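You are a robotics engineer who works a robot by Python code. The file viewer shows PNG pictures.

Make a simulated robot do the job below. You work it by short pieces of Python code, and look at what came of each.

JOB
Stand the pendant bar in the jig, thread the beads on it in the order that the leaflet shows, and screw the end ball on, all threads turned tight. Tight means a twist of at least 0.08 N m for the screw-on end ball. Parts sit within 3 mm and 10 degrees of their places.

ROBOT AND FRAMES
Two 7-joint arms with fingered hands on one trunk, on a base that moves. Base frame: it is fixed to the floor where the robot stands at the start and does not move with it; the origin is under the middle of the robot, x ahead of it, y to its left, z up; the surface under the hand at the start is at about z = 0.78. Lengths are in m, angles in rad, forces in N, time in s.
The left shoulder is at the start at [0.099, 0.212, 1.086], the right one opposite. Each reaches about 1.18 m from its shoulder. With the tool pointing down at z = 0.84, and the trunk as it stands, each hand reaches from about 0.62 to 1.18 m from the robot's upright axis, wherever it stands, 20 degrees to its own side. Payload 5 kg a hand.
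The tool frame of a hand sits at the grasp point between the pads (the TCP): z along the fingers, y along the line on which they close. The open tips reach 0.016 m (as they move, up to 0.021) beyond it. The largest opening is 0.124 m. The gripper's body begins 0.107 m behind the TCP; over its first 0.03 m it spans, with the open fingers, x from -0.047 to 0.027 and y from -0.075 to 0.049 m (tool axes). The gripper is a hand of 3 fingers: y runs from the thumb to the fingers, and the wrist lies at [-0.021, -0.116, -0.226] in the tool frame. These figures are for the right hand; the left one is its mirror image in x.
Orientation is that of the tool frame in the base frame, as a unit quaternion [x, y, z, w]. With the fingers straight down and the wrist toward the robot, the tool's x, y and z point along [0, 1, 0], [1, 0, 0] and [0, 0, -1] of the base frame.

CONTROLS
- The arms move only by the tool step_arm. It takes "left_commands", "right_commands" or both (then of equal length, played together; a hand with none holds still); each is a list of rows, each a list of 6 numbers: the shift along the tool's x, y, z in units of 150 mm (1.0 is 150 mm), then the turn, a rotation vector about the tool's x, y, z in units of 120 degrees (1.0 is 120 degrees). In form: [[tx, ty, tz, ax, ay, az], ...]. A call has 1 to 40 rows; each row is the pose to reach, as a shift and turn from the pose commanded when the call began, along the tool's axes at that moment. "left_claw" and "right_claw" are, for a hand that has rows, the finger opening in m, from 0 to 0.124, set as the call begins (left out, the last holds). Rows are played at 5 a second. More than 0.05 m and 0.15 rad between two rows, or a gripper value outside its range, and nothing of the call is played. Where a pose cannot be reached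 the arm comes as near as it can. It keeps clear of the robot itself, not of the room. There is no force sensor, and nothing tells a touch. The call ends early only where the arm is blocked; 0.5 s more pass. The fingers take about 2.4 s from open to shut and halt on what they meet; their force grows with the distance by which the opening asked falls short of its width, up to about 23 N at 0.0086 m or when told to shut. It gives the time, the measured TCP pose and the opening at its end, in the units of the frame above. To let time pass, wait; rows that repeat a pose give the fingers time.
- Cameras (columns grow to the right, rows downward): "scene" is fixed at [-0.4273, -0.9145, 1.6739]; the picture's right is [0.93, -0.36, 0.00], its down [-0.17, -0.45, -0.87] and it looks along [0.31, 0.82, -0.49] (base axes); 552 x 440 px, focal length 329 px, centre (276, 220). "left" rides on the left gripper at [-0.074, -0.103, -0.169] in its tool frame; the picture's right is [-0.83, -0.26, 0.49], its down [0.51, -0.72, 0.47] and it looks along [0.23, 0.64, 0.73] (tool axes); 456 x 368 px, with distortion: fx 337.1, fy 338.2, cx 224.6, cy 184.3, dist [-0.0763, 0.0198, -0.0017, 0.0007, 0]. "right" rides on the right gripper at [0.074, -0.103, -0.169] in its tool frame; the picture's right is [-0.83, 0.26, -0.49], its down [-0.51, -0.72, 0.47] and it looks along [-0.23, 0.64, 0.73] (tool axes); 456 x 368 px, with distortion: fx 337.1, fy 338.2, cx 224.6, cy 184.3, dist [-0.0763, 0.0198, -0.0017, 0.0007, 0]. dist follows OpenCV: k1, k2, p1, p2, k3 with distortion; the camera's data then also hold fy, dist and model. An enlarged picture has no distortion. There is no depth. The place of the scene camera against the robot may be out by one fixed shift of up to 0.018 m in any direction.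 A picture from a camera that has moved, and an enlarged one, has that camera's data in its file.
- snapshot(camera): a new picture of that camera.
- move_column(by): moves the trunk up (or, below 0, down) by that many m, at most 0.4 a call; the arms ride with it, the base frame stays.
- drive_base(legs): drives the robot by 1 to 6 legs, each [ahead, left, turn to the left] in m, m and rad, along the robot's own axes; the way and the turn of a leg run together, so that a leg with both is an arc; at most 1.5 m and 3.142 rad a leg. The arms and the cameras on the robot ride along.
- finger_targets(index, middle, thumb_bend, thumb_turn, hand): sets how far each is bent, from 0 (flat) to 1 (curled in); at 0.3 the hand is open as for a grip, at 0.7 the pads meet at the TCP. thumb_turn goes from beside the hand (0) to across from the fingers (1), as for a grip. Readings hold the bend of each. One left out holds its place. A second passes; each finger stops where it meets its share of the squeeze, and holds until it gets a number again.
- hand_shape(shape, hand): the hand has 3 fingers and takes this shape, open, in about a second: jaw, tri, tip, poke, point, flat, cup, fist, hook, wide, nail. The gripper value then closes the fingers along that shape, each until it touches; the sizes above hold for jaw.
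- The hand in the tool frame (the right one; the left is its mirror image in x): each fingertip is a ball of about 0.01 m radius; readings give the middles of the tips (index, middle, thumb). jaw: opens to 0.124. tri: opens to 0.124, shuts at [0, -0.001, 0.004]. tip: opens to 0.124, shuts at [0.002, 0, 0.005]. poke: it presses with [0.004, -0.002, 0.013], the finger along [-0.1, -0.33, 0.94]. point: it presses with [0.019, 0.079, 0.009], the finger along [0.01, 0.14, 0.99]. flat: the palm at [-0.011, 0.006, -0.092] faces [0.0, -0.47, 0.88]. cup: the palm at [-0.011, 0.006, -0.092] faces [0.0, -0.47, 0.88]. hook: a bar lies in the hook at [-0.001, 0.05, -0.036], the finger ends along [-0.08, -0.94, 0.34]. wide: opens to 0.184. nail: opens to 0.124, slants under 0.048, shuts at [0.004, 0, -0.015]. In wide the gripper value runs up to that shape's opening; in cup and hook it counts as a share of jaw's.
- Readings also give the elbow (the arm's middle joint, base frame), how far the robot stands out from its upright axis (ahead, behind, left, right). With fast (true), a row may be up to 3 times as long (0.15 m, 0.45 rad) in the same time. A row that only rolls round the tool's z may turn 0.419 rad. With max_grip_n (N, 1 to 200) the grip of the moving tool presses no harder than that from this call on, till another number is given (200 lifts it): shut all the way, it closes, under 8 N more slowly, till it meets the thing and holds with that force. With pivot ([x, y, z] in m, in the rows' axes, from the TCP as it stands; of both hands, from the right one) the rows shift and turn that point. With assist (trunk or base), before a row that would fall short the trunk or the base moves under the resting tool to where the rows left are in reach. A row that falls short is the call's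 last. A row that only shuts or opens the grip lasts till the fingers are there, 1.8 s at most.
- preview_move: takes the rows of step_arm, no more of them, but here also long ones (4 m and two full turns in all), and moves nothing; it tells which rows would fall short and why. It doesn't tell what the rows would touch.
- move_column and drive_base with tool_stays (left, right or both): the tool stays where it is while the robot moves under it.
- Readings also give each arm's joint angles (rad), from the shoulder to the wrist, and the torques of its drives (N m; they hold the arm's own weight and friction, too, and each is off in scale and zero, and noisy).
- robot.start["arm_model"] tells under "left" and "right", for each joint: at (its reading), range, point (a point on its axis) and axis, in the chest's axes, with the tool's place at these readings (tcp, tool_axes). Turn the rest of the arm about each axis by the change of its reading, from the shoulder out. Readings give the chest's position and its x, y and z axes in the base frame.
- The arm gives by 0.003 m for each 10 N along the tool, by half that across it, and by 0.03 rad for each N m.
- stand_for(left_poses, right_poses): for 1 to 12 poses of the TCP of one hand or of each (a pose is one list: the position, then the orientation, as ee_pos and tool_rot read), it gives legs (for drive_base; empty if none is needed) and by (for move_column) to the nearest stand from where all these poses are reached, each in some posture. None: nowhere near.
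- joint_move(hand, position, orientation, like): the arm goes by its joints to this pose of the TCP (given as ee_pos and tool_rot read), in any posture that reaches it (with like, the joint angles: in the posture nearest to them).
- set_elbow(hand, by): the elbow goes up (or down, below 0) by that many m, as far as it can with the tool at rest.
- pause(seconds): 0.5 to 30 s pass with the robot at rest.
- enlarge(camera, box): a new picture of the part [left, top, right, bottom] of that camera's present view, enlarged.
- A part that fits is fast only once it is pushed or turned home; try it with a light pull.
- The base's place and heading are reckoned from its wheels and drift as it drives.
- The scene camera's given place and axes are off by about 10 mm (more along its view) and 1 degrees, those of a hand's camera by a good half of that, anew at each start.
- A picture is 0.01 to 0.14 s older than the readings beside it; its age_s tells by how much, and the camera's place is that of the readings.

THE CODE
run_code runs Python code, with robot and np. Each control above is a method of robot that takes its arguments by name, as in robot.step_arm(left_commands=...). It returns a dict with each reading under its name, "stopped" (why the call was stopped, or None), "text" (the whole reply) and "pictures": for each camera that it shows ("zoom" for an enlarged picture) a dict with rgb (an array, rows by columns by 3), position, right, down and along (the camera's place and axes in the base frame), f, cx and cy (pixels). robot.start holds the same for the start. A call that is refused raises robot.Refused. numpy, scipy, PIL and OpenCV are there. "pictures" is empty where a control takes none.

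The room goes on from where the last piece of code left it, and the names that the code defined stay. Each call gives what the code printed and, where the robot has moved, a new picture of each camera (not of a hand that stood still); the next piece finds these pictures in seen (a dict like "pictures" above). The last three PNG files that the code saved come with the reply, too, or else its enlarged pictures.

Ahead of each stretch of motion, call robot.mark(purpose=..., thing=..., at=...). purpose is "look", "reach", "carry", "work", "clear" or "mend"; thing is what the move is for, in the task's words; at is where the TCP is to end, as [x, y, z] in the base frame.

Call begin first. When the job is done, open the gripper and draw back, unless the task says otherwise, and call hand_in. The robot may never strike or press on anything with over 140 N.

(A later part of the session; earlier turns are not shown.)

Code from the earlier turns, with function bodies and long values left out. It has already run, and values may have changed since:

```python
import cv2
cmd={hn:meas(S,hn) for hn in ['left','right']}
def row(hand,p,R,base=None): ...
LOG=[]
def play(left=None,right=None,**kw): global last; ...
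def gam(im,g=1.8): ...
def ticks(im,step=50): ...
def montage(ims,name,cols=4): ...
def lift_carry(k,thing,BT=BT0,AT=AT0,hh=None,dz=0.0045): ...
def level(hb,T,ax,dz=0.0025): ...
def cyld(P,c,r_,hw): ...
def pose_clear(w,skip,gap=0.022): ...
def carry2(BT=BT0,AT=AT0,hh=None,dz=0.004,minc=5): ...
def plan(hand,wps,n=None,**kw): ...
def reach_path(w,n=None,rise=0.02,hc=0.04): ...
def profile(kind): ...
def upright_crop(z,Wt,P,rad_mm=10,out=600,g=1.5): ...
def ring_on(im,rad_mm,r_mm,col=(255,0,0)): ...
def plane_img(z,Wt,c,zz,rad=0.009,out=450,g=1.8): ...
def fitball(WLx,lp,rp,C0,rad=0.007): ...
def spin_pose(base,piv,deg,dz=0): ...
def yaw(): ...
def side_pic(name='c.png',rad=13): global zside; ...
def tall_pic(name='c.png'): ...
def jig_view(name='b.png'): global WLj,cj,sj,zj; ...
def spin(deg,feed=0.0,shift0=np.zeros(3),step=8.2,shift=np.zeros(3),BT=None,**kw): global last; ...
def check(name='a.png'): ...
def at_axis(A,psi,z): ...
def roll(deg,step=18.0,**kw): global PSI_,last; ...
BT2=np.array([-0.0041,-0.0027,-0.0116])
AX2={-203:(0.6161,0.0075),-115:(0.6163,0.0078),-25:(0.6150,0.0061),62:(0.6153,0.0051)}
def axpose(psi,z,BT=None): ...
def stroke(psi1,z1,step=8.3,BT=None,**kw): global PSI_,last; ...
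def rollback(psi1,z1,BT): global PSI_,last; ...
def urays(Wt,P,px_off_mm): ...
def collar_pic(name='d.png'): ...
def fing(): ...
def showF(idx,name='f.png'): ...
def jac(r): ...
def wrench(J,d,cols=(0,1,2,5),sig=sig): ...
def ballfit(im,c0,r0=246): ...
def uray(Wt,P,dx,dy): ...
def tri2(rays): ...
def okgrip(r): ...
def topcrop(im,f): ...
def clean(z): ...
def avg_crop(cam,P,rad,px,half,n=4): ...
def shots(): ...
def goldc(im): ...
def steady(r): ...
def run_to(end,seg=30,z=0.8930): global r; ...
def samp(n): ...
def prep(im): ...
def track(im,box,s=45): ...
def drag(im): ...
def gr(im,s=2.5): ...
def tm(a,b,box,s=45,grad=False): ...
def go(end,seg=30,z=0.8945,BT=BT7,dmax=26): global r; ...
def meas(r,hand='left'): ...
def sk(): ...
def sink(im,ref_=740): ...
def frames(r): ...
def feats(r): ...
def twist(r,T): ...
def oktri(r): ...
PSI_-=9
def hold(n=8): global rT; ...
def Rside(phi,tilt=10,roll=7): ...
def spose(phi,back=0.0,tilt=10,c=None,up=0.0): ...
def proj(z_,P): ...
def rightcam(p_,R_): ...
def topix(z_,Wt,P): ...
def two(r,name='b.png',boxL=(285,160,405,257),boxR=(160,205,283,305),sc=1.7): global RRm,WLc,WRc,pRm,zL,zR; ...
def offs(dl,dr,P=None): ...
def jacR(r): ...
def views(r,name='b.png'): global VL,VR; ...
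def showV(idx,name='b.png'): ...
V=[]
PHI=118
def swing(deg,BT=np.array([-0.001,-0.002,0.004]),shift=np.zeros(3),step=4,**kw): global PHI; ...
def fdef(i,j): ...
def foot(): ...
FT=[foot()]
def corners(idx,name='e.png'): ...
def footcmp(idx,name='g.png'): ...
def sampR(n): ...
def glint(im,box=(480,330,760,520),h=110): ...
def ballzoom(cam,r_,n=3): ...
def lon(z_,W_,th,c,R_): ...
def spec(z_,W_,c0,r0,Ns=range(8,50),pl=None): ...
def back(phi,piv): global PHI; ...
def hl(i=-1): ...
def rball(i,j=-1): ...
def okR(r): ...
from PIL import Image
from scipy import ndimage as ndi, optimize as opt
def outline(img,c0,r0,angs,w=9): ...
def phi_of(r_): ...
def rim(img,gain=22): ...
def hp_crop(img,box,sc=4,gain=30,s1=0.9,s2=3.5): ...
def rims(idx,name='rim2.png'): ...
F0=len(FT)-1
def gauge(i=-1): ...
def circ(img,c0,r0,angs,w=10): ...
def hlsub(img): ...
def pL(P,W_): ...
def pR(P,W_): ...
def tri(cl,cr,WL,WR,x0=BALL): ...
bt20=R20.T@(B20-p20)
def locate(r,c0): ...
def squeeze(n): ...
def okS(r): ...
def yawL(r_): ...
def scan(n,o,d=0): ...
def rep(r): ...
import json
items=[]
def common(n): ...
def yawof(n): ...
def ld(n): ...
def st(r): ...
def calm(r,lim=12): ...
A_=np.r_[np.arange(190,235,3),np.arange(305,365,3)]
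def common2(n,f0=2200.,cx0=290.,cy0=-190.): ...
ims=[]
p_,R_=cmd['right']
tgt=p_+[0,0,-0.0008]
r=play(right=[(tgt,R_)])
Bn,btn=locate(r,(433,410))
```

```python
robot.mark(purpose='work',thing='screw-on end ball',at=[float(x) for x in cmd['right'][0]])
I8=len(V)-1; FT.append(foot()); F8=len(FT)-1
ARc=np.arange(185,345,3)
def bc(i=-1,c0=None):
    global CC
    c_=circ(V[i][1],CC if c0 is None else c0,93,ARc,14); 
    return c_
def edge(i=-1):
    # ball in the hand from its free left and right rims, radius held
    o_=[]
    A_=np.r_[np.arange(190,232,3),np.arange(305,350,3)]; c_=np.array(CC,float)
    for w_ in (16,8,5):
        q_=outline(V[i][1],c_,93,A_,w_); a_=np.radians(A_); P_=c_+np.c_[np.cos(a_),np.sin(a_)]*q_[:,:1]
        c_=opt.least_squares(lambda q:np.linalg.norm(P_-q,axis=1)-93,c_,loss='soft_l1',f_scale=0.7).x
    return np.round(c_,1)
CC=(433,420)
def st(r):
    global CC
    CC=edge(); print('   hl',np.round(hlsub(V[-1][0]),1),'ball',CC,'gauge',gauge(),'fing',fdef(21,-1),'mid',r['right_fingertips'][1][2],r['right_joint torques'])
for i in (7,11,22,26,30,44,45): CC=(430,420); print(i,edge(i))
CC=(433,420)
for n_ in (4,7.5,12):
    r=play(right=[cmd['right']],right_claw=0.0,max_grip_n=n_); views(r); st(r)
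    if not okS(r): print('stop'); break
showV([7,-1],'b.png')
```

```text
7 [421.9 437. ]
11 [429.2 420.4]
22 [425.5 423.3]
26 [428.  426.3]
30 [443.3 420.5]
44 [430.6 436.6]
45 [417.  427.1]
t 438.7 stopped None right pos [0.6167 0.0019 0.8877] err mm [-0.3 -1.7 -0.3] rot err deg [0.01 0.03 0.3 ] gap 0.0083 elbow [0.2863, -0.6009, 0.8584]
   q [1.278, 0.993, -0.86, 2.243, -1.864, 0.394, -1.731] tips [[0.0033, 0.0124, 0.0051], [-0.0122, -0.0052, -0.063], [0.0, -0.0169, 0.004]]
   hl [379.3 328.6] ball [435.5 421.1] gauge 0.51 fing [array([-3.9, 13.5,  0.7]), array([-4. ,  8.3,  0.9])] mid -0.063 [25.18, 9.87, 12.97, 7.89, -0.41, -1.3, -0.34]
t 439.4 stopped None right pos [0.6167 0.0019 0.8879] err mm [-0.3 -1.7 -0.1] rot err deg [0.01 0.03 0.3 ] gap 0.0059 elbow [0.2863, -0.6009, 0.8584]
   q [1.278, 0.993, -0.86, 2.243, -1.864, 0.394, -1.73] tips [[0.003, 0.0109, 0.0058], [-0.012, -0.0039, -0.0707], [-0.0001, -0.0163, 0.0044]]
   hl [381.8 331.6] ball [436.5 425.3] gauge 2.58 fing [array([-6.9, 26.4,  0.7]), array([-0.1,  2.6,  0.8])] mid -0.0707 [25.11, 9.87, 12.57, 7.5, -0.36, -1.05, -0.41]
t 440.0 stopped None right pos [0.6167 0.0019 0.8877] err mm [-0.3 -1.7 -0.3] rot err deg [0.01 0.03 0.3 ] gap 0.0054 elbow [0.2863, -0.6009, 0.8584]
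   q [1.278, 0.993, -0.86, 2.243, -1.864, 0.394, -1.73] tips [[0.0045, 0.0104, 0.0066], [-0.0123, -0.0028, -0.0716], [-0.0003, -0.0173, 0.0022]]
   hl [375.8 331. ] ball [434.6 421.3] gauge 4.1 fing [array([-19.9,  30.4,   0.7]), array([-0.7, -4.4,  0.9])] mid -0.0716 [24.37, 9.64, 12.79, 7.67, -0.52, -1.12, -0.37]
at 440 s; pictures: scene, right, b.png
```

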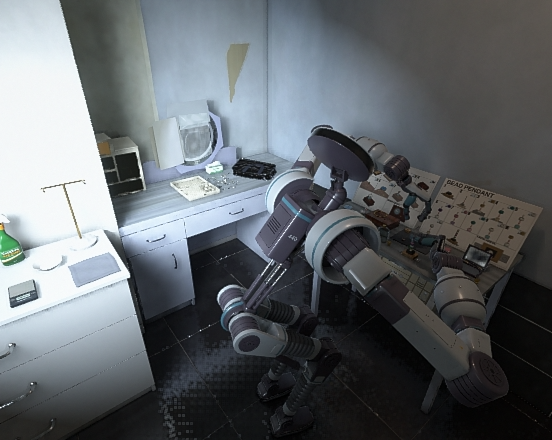

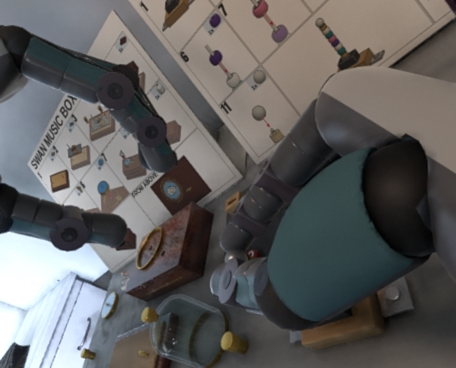

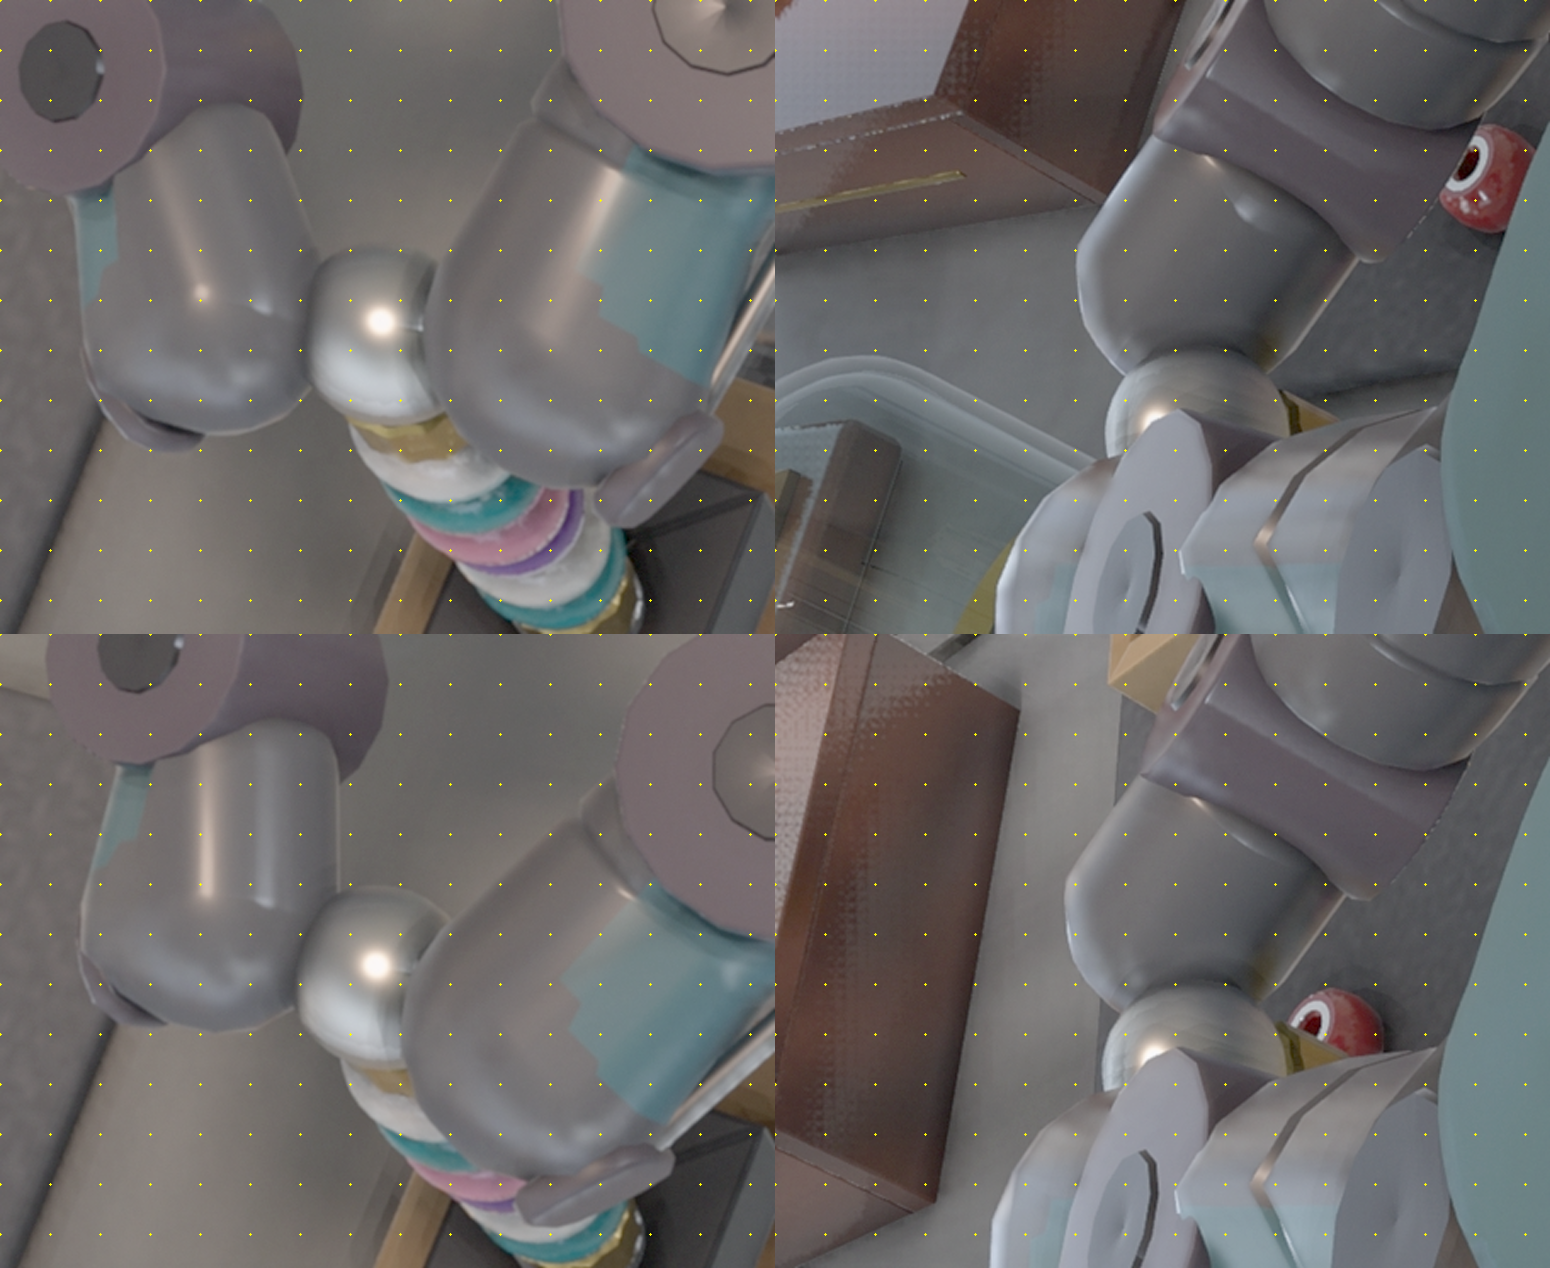

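```python
I9=len(V)-1
def st(r): print('   hl',np.round(hlsub(V[-1][0]),1),'ball',tm(V[I9][1],V[-1][1],(322,365,385,440),40,True).round(1),'gauge',gauge(),'fing',fdef(I9,-1),r['right_joint torques'])
hz=np.array([np.cos(np.radians(PHI)),np.sin(np.radians(PHI)),0])
r=swing(-6,shift=-0.0005*hz,right_claw=0.0,max_grip_n=16); st(r)
showV([I9,-1],'b.png'); rims([I8,I9,len(V)-1])
```

```text
t 441.1 stopped None right pos [0.6159 0.0007 0.8883] err mm [-0.8 -2.1  0.3] rot err deg [-0.18  0.3  -0.12] gap 0.0046 elbow [0.2685, -0.5855, 0.8243]
   q [1.148, 0.946, -0.733, 2.306, -2.187, 0.48, -1.456] tips [[0.0056, 0.0113, 0.0053], [-0.0118, -0.0023, -0.071], [-0.0001, -0.0161, 0.0041]]
   torques [22.06, 11.28, 11.16, 7.82, -0.74, -0.62, -0.46] phi 94.0
   hl [379.8 316.4] ball [ 6.  -6.7  0.7] gauge 5.46 fing [array([-6.7, -1.7,  0.6]), array([  1. , -11.2,   0.9])] [22.06, 11.28, 11.16, 7.82, -0.74, -0.62, -0.46]
at 441 s; pictures: scene, right, b.png, rim2.png
```

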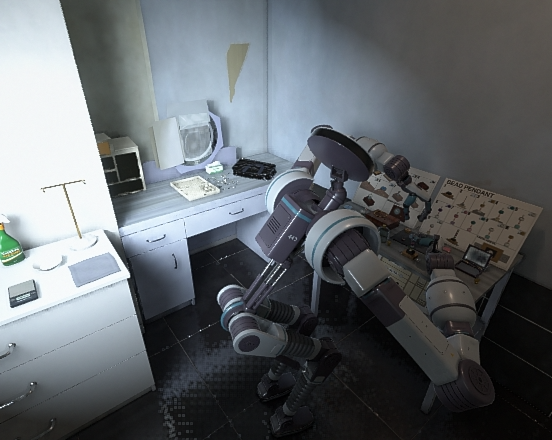

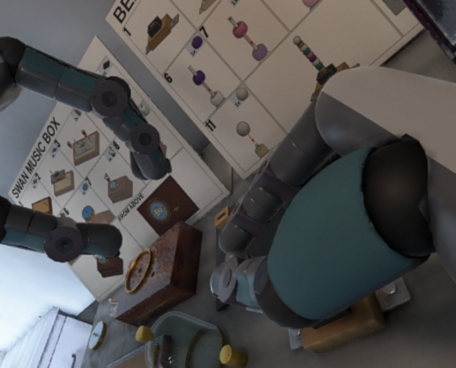

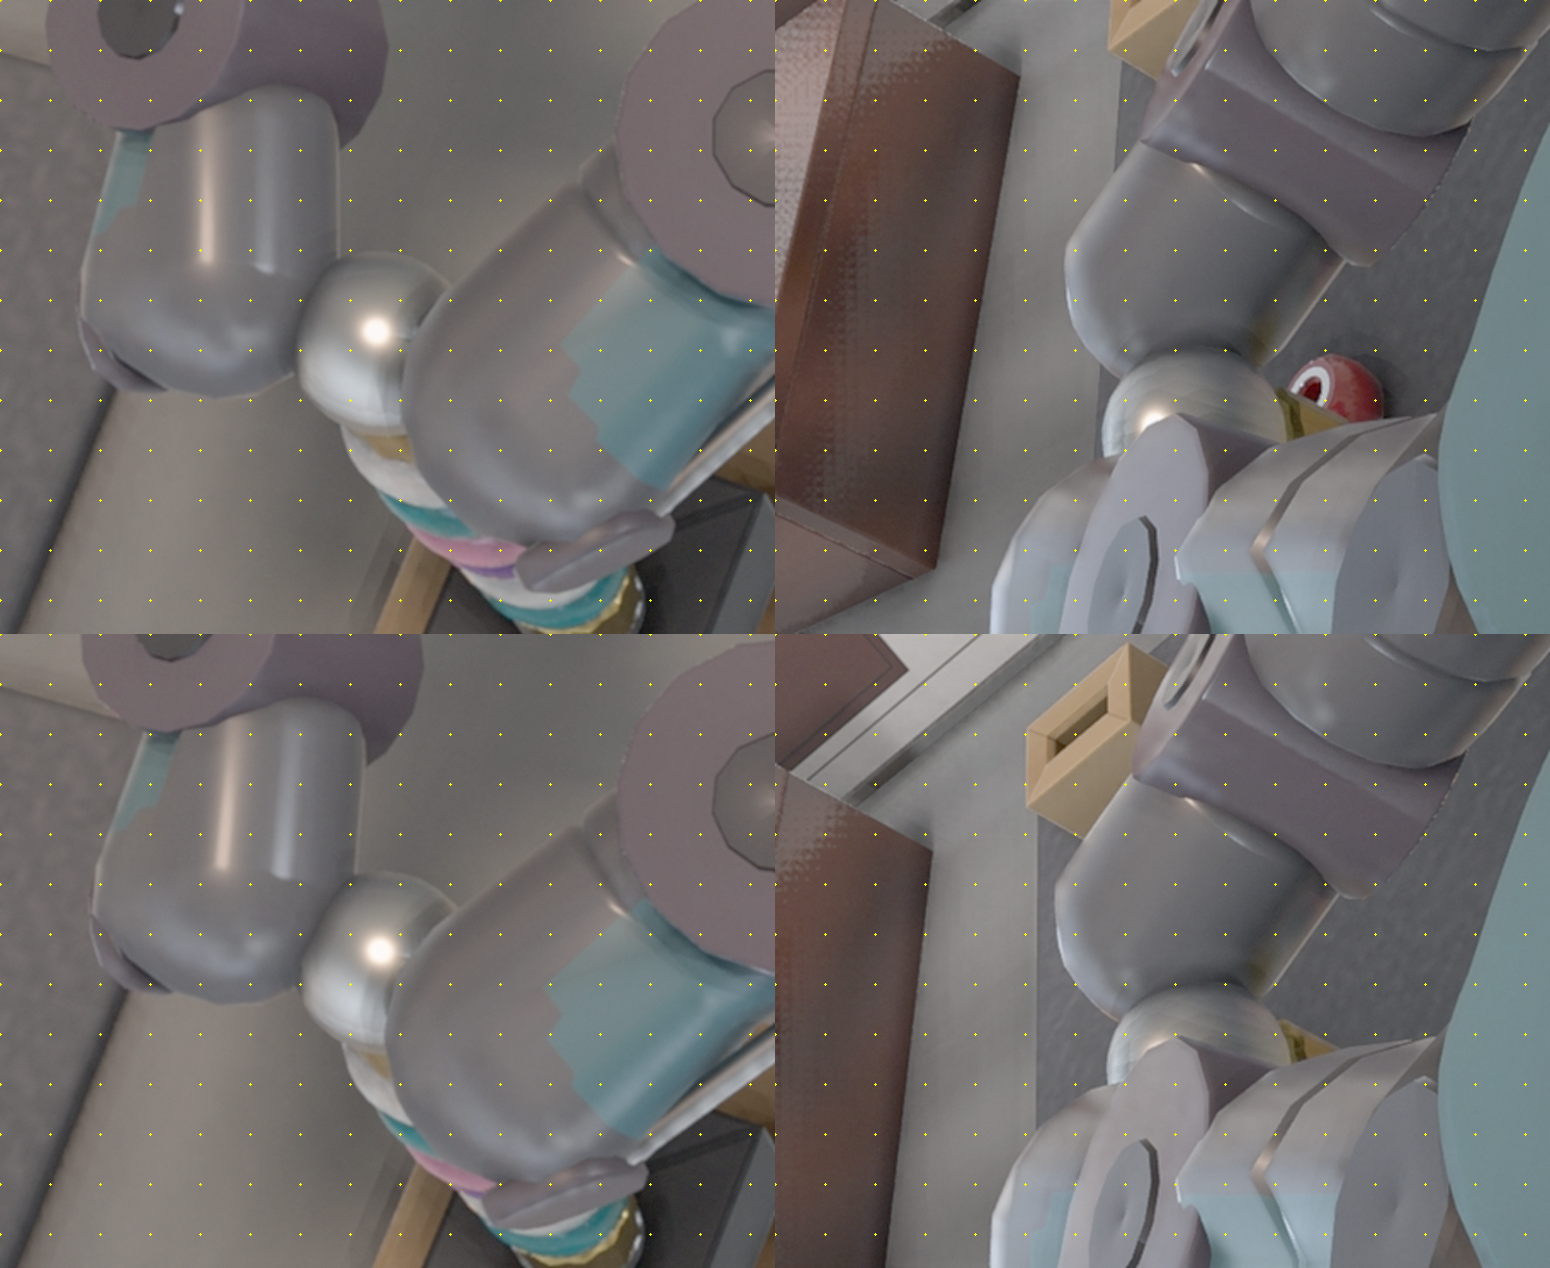

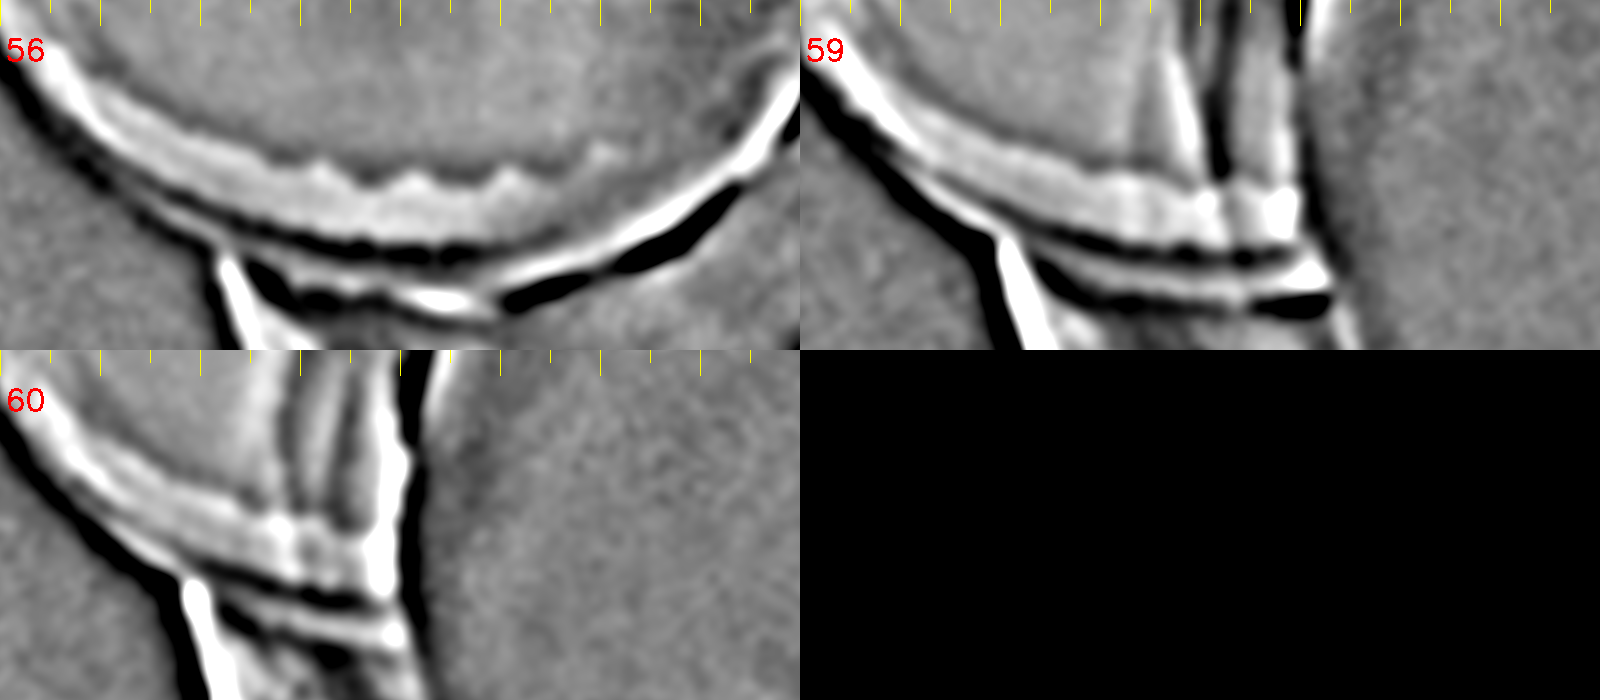

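```python
r=swing(-6,right_claw=0.0,max_grip_n=20); st(r)
showV([-2,-1],'b.png')
```

```text
t 442.2 stopped None right pos [0.6138 0.0015 0.8959] err mm [-2.5 -1.1  7.9] rot err deg [ 0.27 -0.56  0.05] gap 0.0018 elbow [0.2553, -0.5688, 0.7935]
   q [1.049, 0.885, -0.635, 2.365, -2.417, 0.579, -1.288] tips [[0.0067, -0.0005, 0.0022], [-0.013, -0.0053, -0.0581], [-0.0041, -0.0115, 0.0016]]
   torques [12.95, 13.16, 2.95, 1.89, -0.83, 3.15, -0.98] phi 88.0
   hl [322.8 223. ] ball [-10.3 -12.9   0.5] gauge 1.15 fing [array([ 39.2, -23.8,   0.2]), array([ 50. , -41. ,   0.4])] [12.95, 13.16, 2.95, 1.89, -0.83, 3.15, -0.98]
at 442 s; pictures: scene, right, b.png
```

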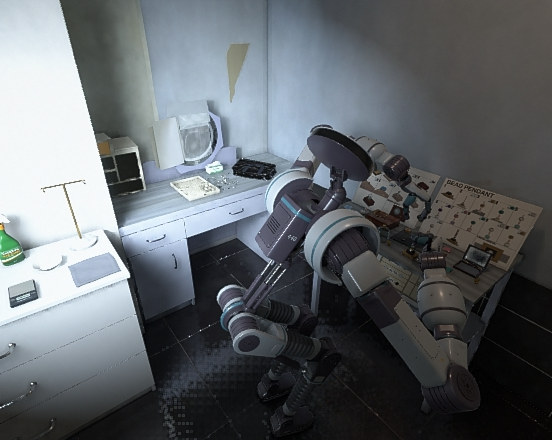

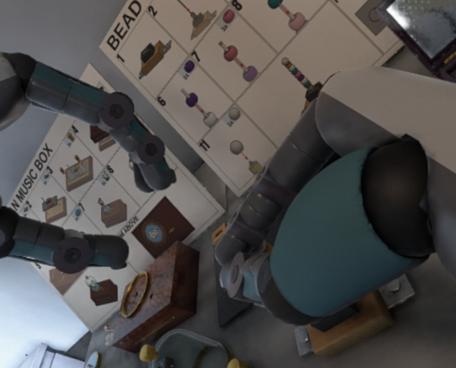

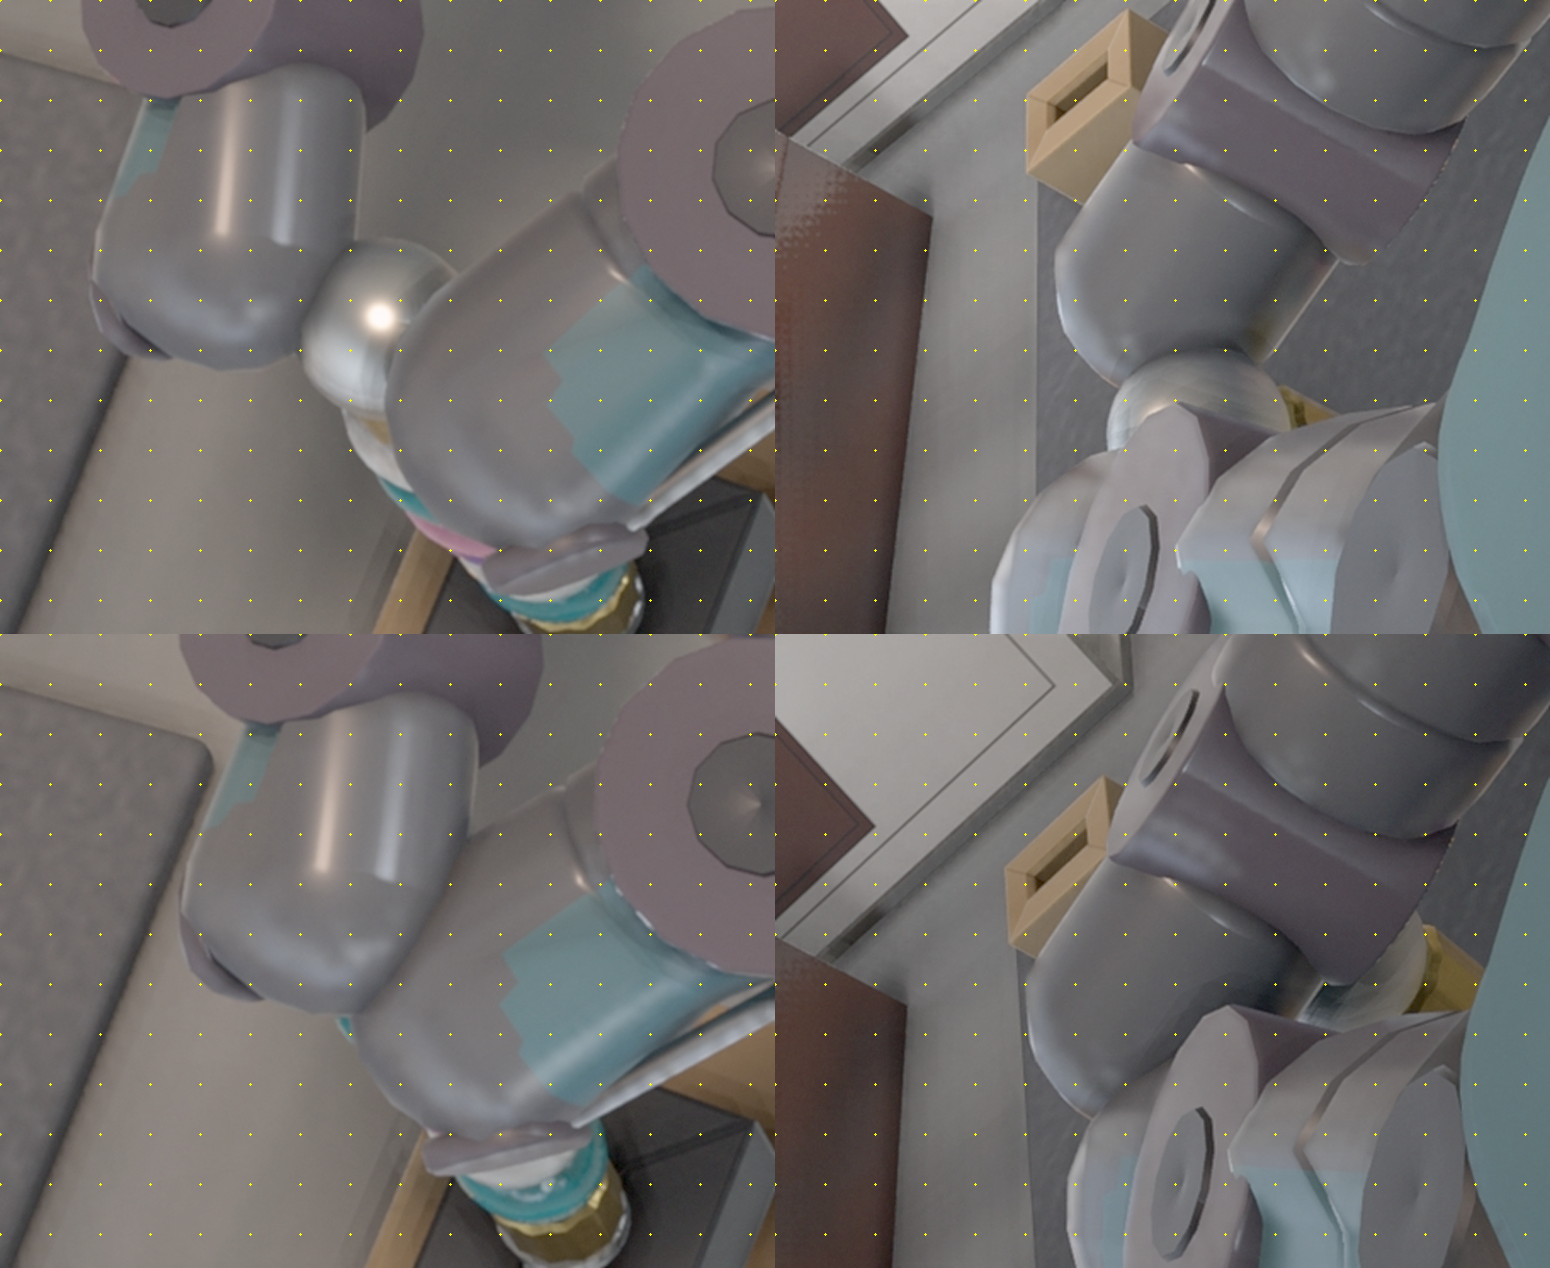

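```python
p_,R_=cmd['right']; tgt=p_+np.array([0,0,0.006])
robot.mark(purpose='mend',thing='pendant bar with end ball',at=[float(x) for x in tgt])
r=play(right=[(tgt,R_),(tgt,R_)],right_claw=0.036,max_grip_n=4); views(r); print(hlsub(V[-1][0]))
for _ in range(2):
    if np.linalg.norm(hlsub(V[-1][0])-[358,310])>8:
        r=robot.pause(seconds=1.5); views(r); print(hlsub(V[-1][0]))
showV([I8,-1],'b.png'); FT.append(foot()); footcmp([F8,len(FT)-1],'g.png'); rims([20,36,48,I8,len(V)-1])
```

```text
t 443.1 stopped None right pos [0.6157 0.0005 0.8938] err mm [-0.6 -2.1 -0.2] rot err deg [-0.06  0.02  0.02] gap 0.0392 elbow [0.2562, -0.5666, 0.7913]
   q [1.051, 0.887, -0.634, 2.365, -2.414, 0.588, -1.285] tips [[0.0011, 0.0337, 0.0053], [-0.0128, -0.0043, -0.0568], [0.0003, -0.0279, 0.0029]]
[321.0008 225.5553]
[355.6997 306.0544]
at 445 s; pictures: scene, right, b.png, g.png, rim2.png
```

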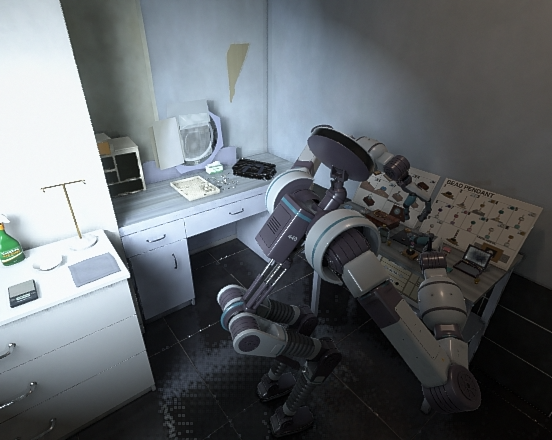

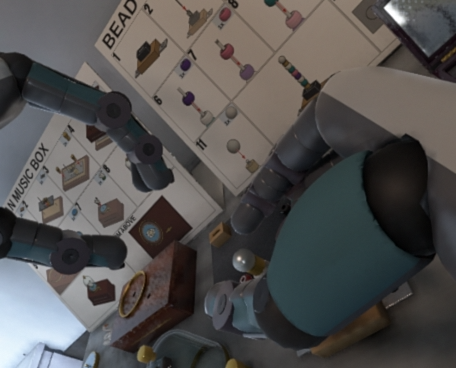

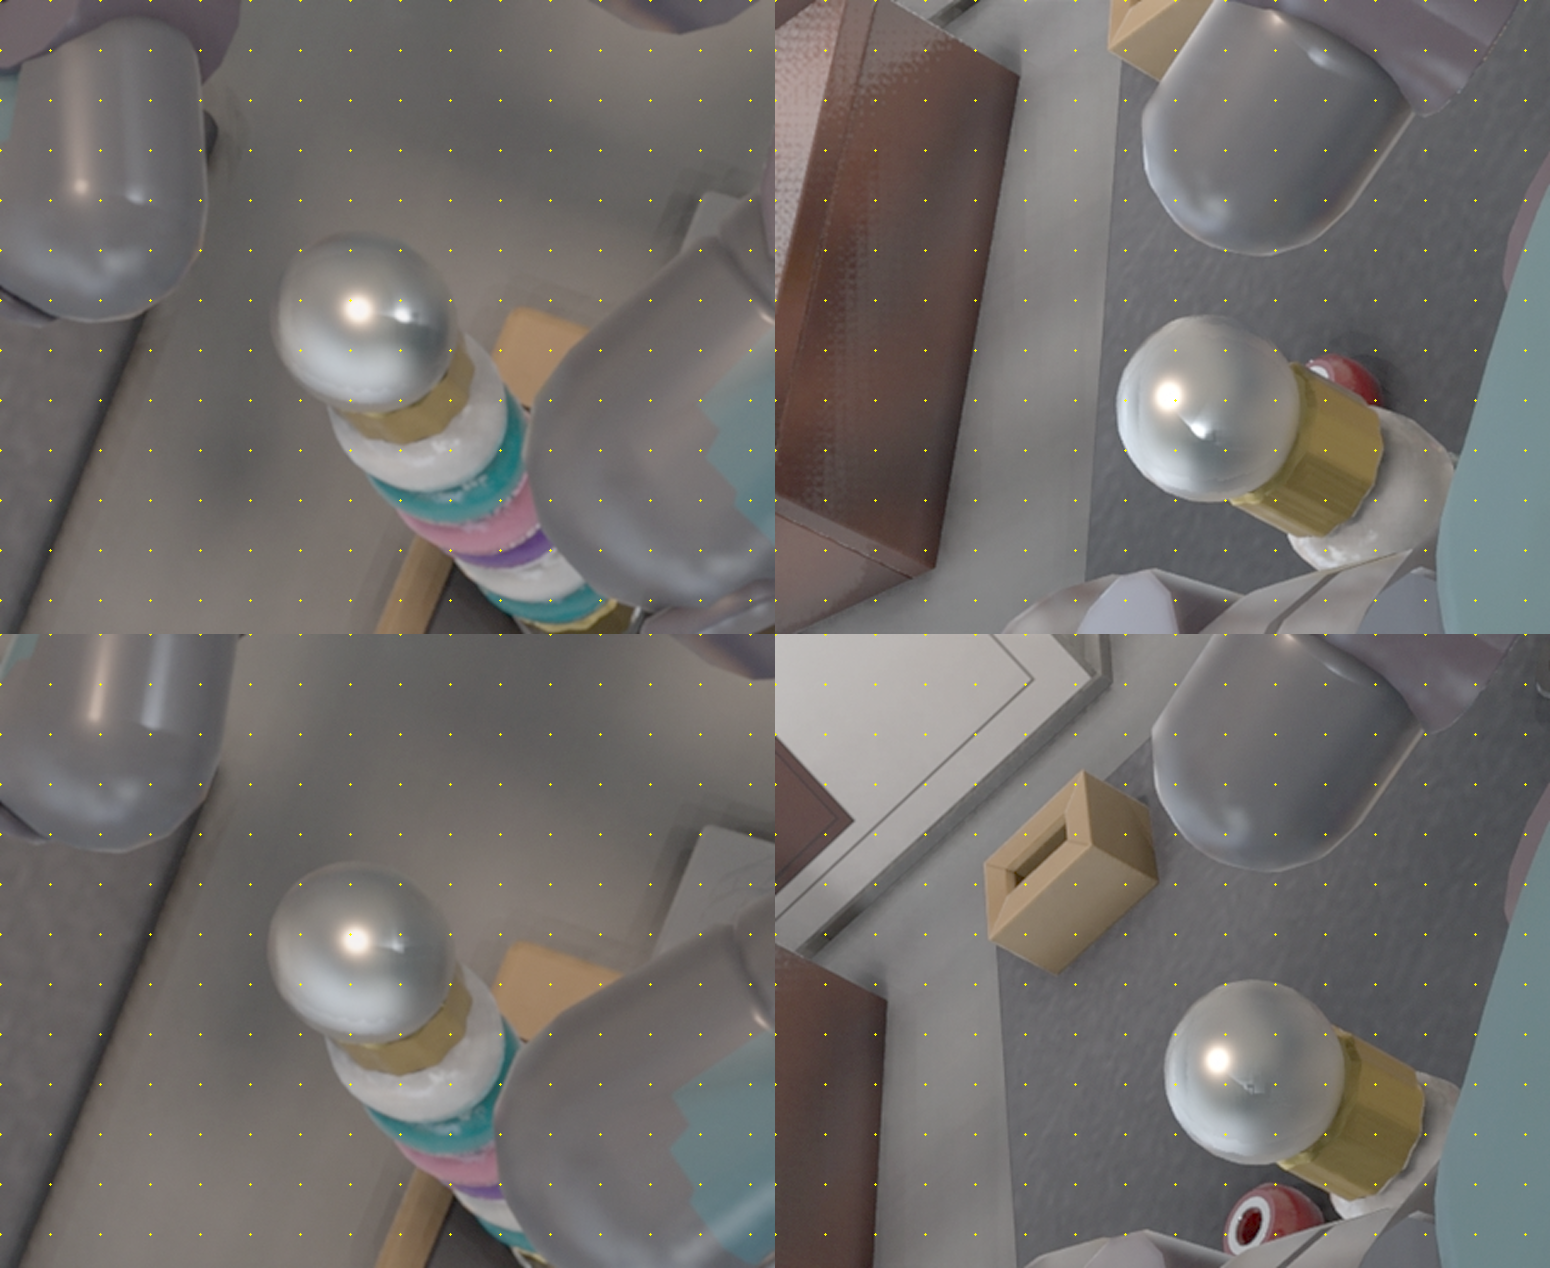

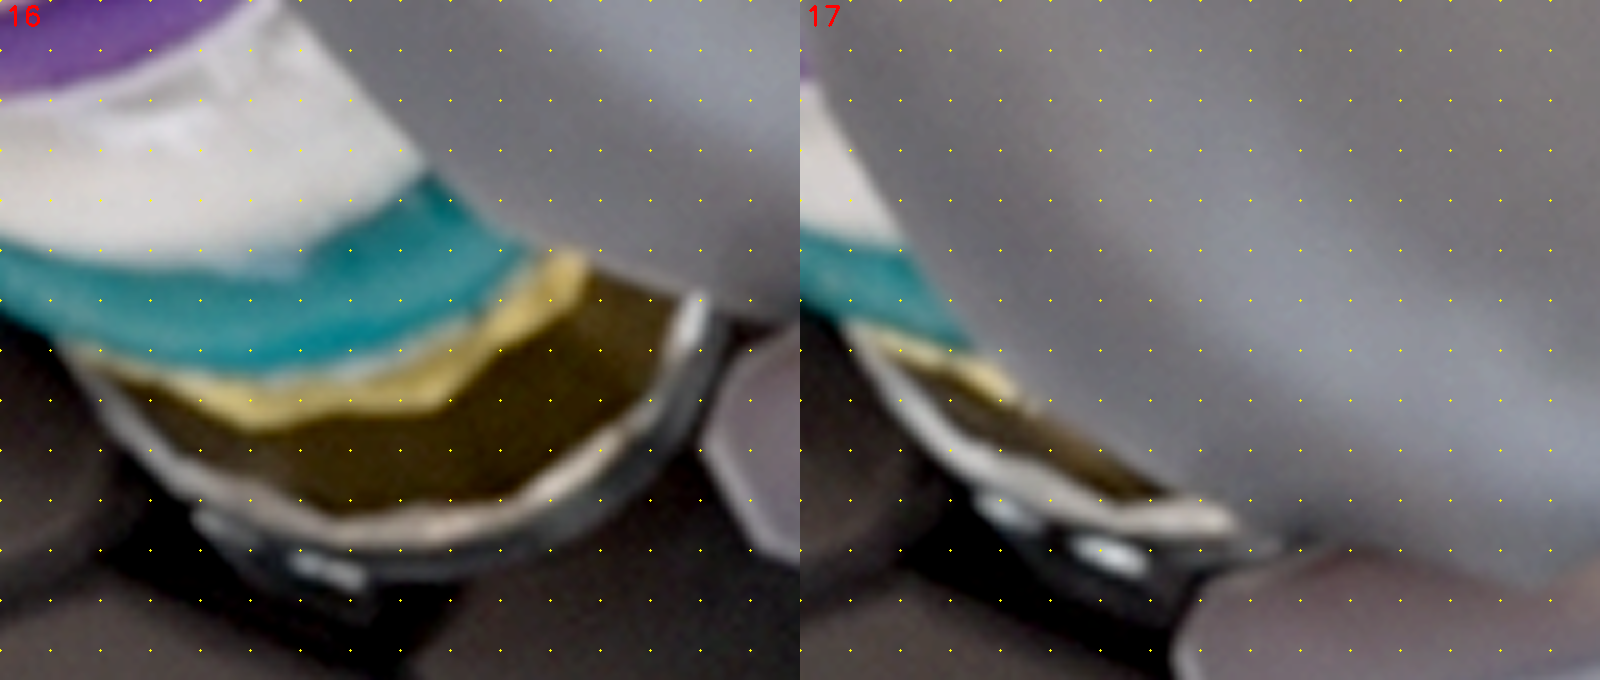

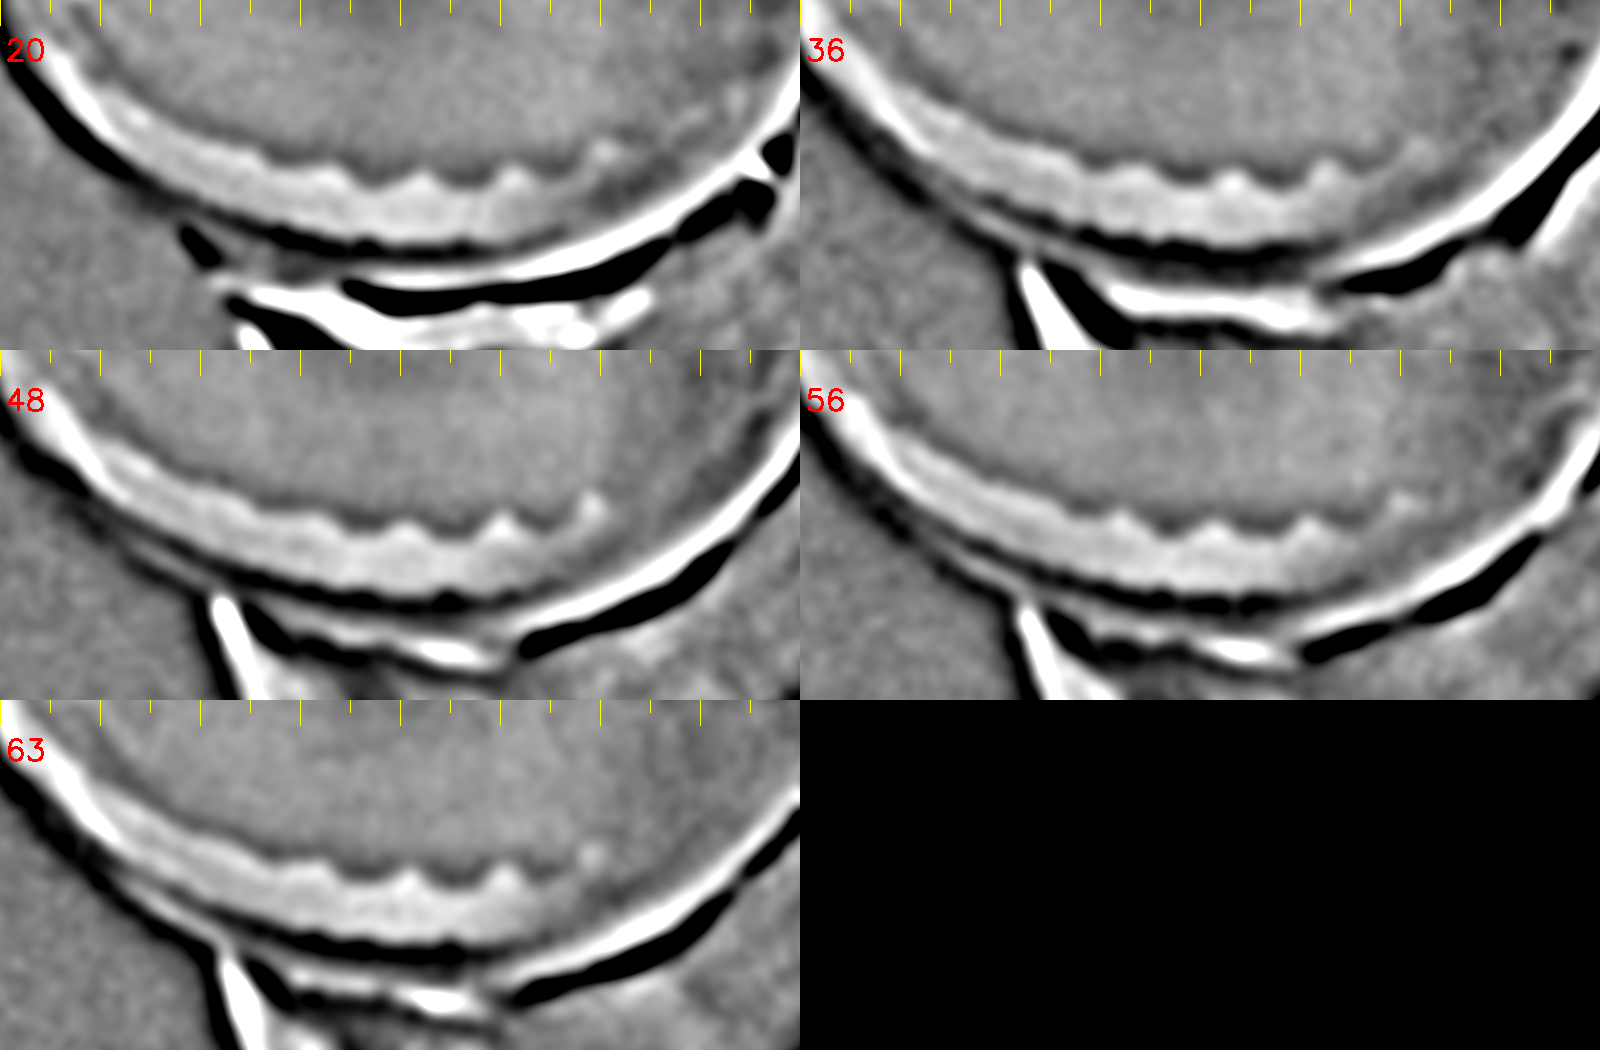

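```python
print(AX2,BT2,PSI_,cmd['left'][0])
r364=[x for x in LOG if x['clock']==364.4][0]; print(r364['right_ee_pos'],r364['right_tool_rot'],r364['right_joint angles'],r364['right_elbow'])
print([l for l in r364['text'].split('\n') if 'allow' in l])
for r_ in LOG:
    if r_['clock'] in (281.9,291.4,296.5,300.4,301.7,302.6,334.3): print(r_['clock'],r_['left_ee_pos'],r_['left_joint angles'],[l for l in r_['text'].split('\n') if 'allow' in l])
montage([ticks(ld(n).copy()) for n in (783,788,792)],'ref.png',2)
```

```text
{-203: (0.6161, 0.0075), -115: (0.6163, 0.0078), -25: (0.615, 0.0061), 62: (0.6153, 0.0051)} [-0.0041 -0.0027 -0.0116] -24 [0.6415 0.0568 0.9521]
[0.627, -0.1534, 0.8801] [0.501, 0.721, 0.426, -0.217] [0.997, 1.312, -0.574, 2.276, -1.681, 0.202, -2.499] [0.1789, -0.671, 0.9487]
["left joints allow a turn about the tool's z of: [4.014, -2.094]"]
281.9 [0.6147, 0.0077, 0.8915] [2.47, 0.346, -1.81, 1.681, 2.258, -1.859, -2.33] ["left joints allow a turn about the tool's z of: [0.873, -2.443]"]
291.4 [0.6152, 0.0071, 0.8941] [2.653, 0.321, -1.93, 2.066, 1.592, -1.792, 2.717] ["left joints allow a turn about the tool's z of: [5.585, -0.698]"]
296.5 [0.6174, 0.0082, 0.8915] [2.63, 0.593, -1.901, 2.297, 1.124, -1.391, 1.808] ["left joints allow a turn about the tool's z of: [4.538, -1.396]"]
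300.4 [0.6154, 0.0077, 0.8955] [2.634, 0.593, -1.897, 2.299, 1.131, -1.395, 1.808] ["left joints allow a turn about the tool's z of: [4.538, -1.396]"]
301.7 [0.6154, 0.0078, 0.8955] [2.634, 0.593, -1.897, 2.299, 1.131, -1.395, 1.808] ["left joints allow a turn about the tool's z of: [4.538, -1.396]"]
302.6 [0.6156, 0.0078, 0.8952] [2.632, 0.593, -1.897, 2.299, 1.129, -1.396, 1.81] ["left joints allow a turn about the tool's z of: [4.538, -1.396]"]
334.3 [0.6197, 0.0053, 0.8941] [2.337, 0.593, -1.635, 1.759, 2.304, -1.415, -1.386] ["left joints allow a turn about the tool's z of: [1.92, -4.189]"]
at 445 s; pictures: ref.png
```

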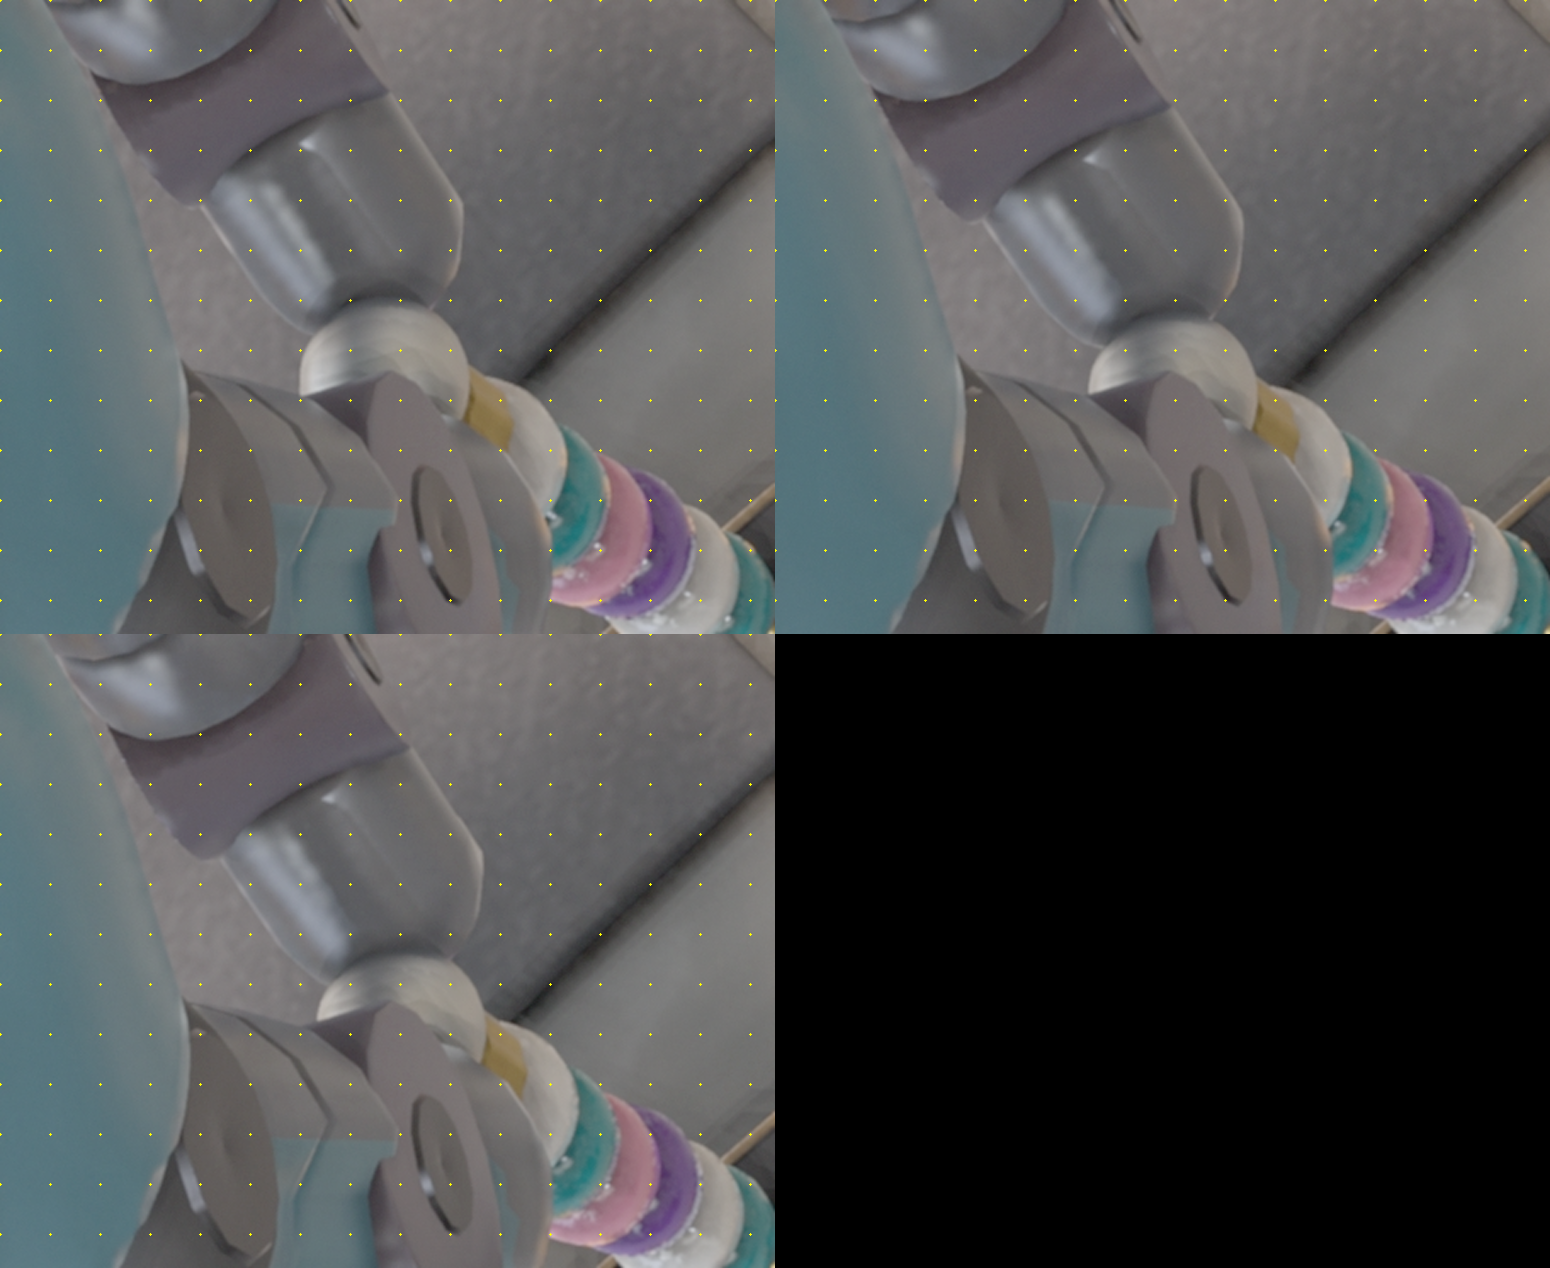

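```python
IREF=len(V)-1; PL_OBS=cmd['left']
p_,R_=cmd['right']; tgt=p_-0.12*R_[:,2]+np.array([0,0,0.005])
path=plan('right',[(tgt,R_)],n=7)
pv=robot.preview_move(right_commands=[row('right',*w) for w in path]); print(pv['text'][:300])
robot.mark(purpose='clear',thing='screw-on end ball',at=[float(x) for x in tgt])
r=play(right=path,right_claw=0.09,max_grip_n=4)
views(r); FT.append(foot()); IREF=len(V)-1; FREF=len(FT)-1; print(hlsub(V[-1][0]))
BZref=ballzoom('left',r,4)
rims([I8,IREF]); footcmp([F0,FREF],'g.png')
```

```text
every row is in reach
right fingertips at the last pose, as now bent (base frame): [[0.64, -0.114, 0.917], [0.605, -0.175, 0.918], [0.584, -0.113, 0.923]]
t 446.6 stopped None right pos [ 0.6118 -0.1181  0.92  ] err mm [-0.4 -2.6  0.2] rot err deg [-0.    0.2   0.06] gap 0.0896 elbow [0.1908, -0.661, 0.9434]
   q [1.051, 1.286, -0.62, 2.349, -2.014, 0.264, -1.456] tips [[0.0003, 0.0542, 0.0042], [-0.0128, -0.0043, -0.0568], [0.0006, -0.0565, 0.0037]]
[355.4186 305.4975]
at 447 s; pictures: scene, right, rim2.png, g.png
```

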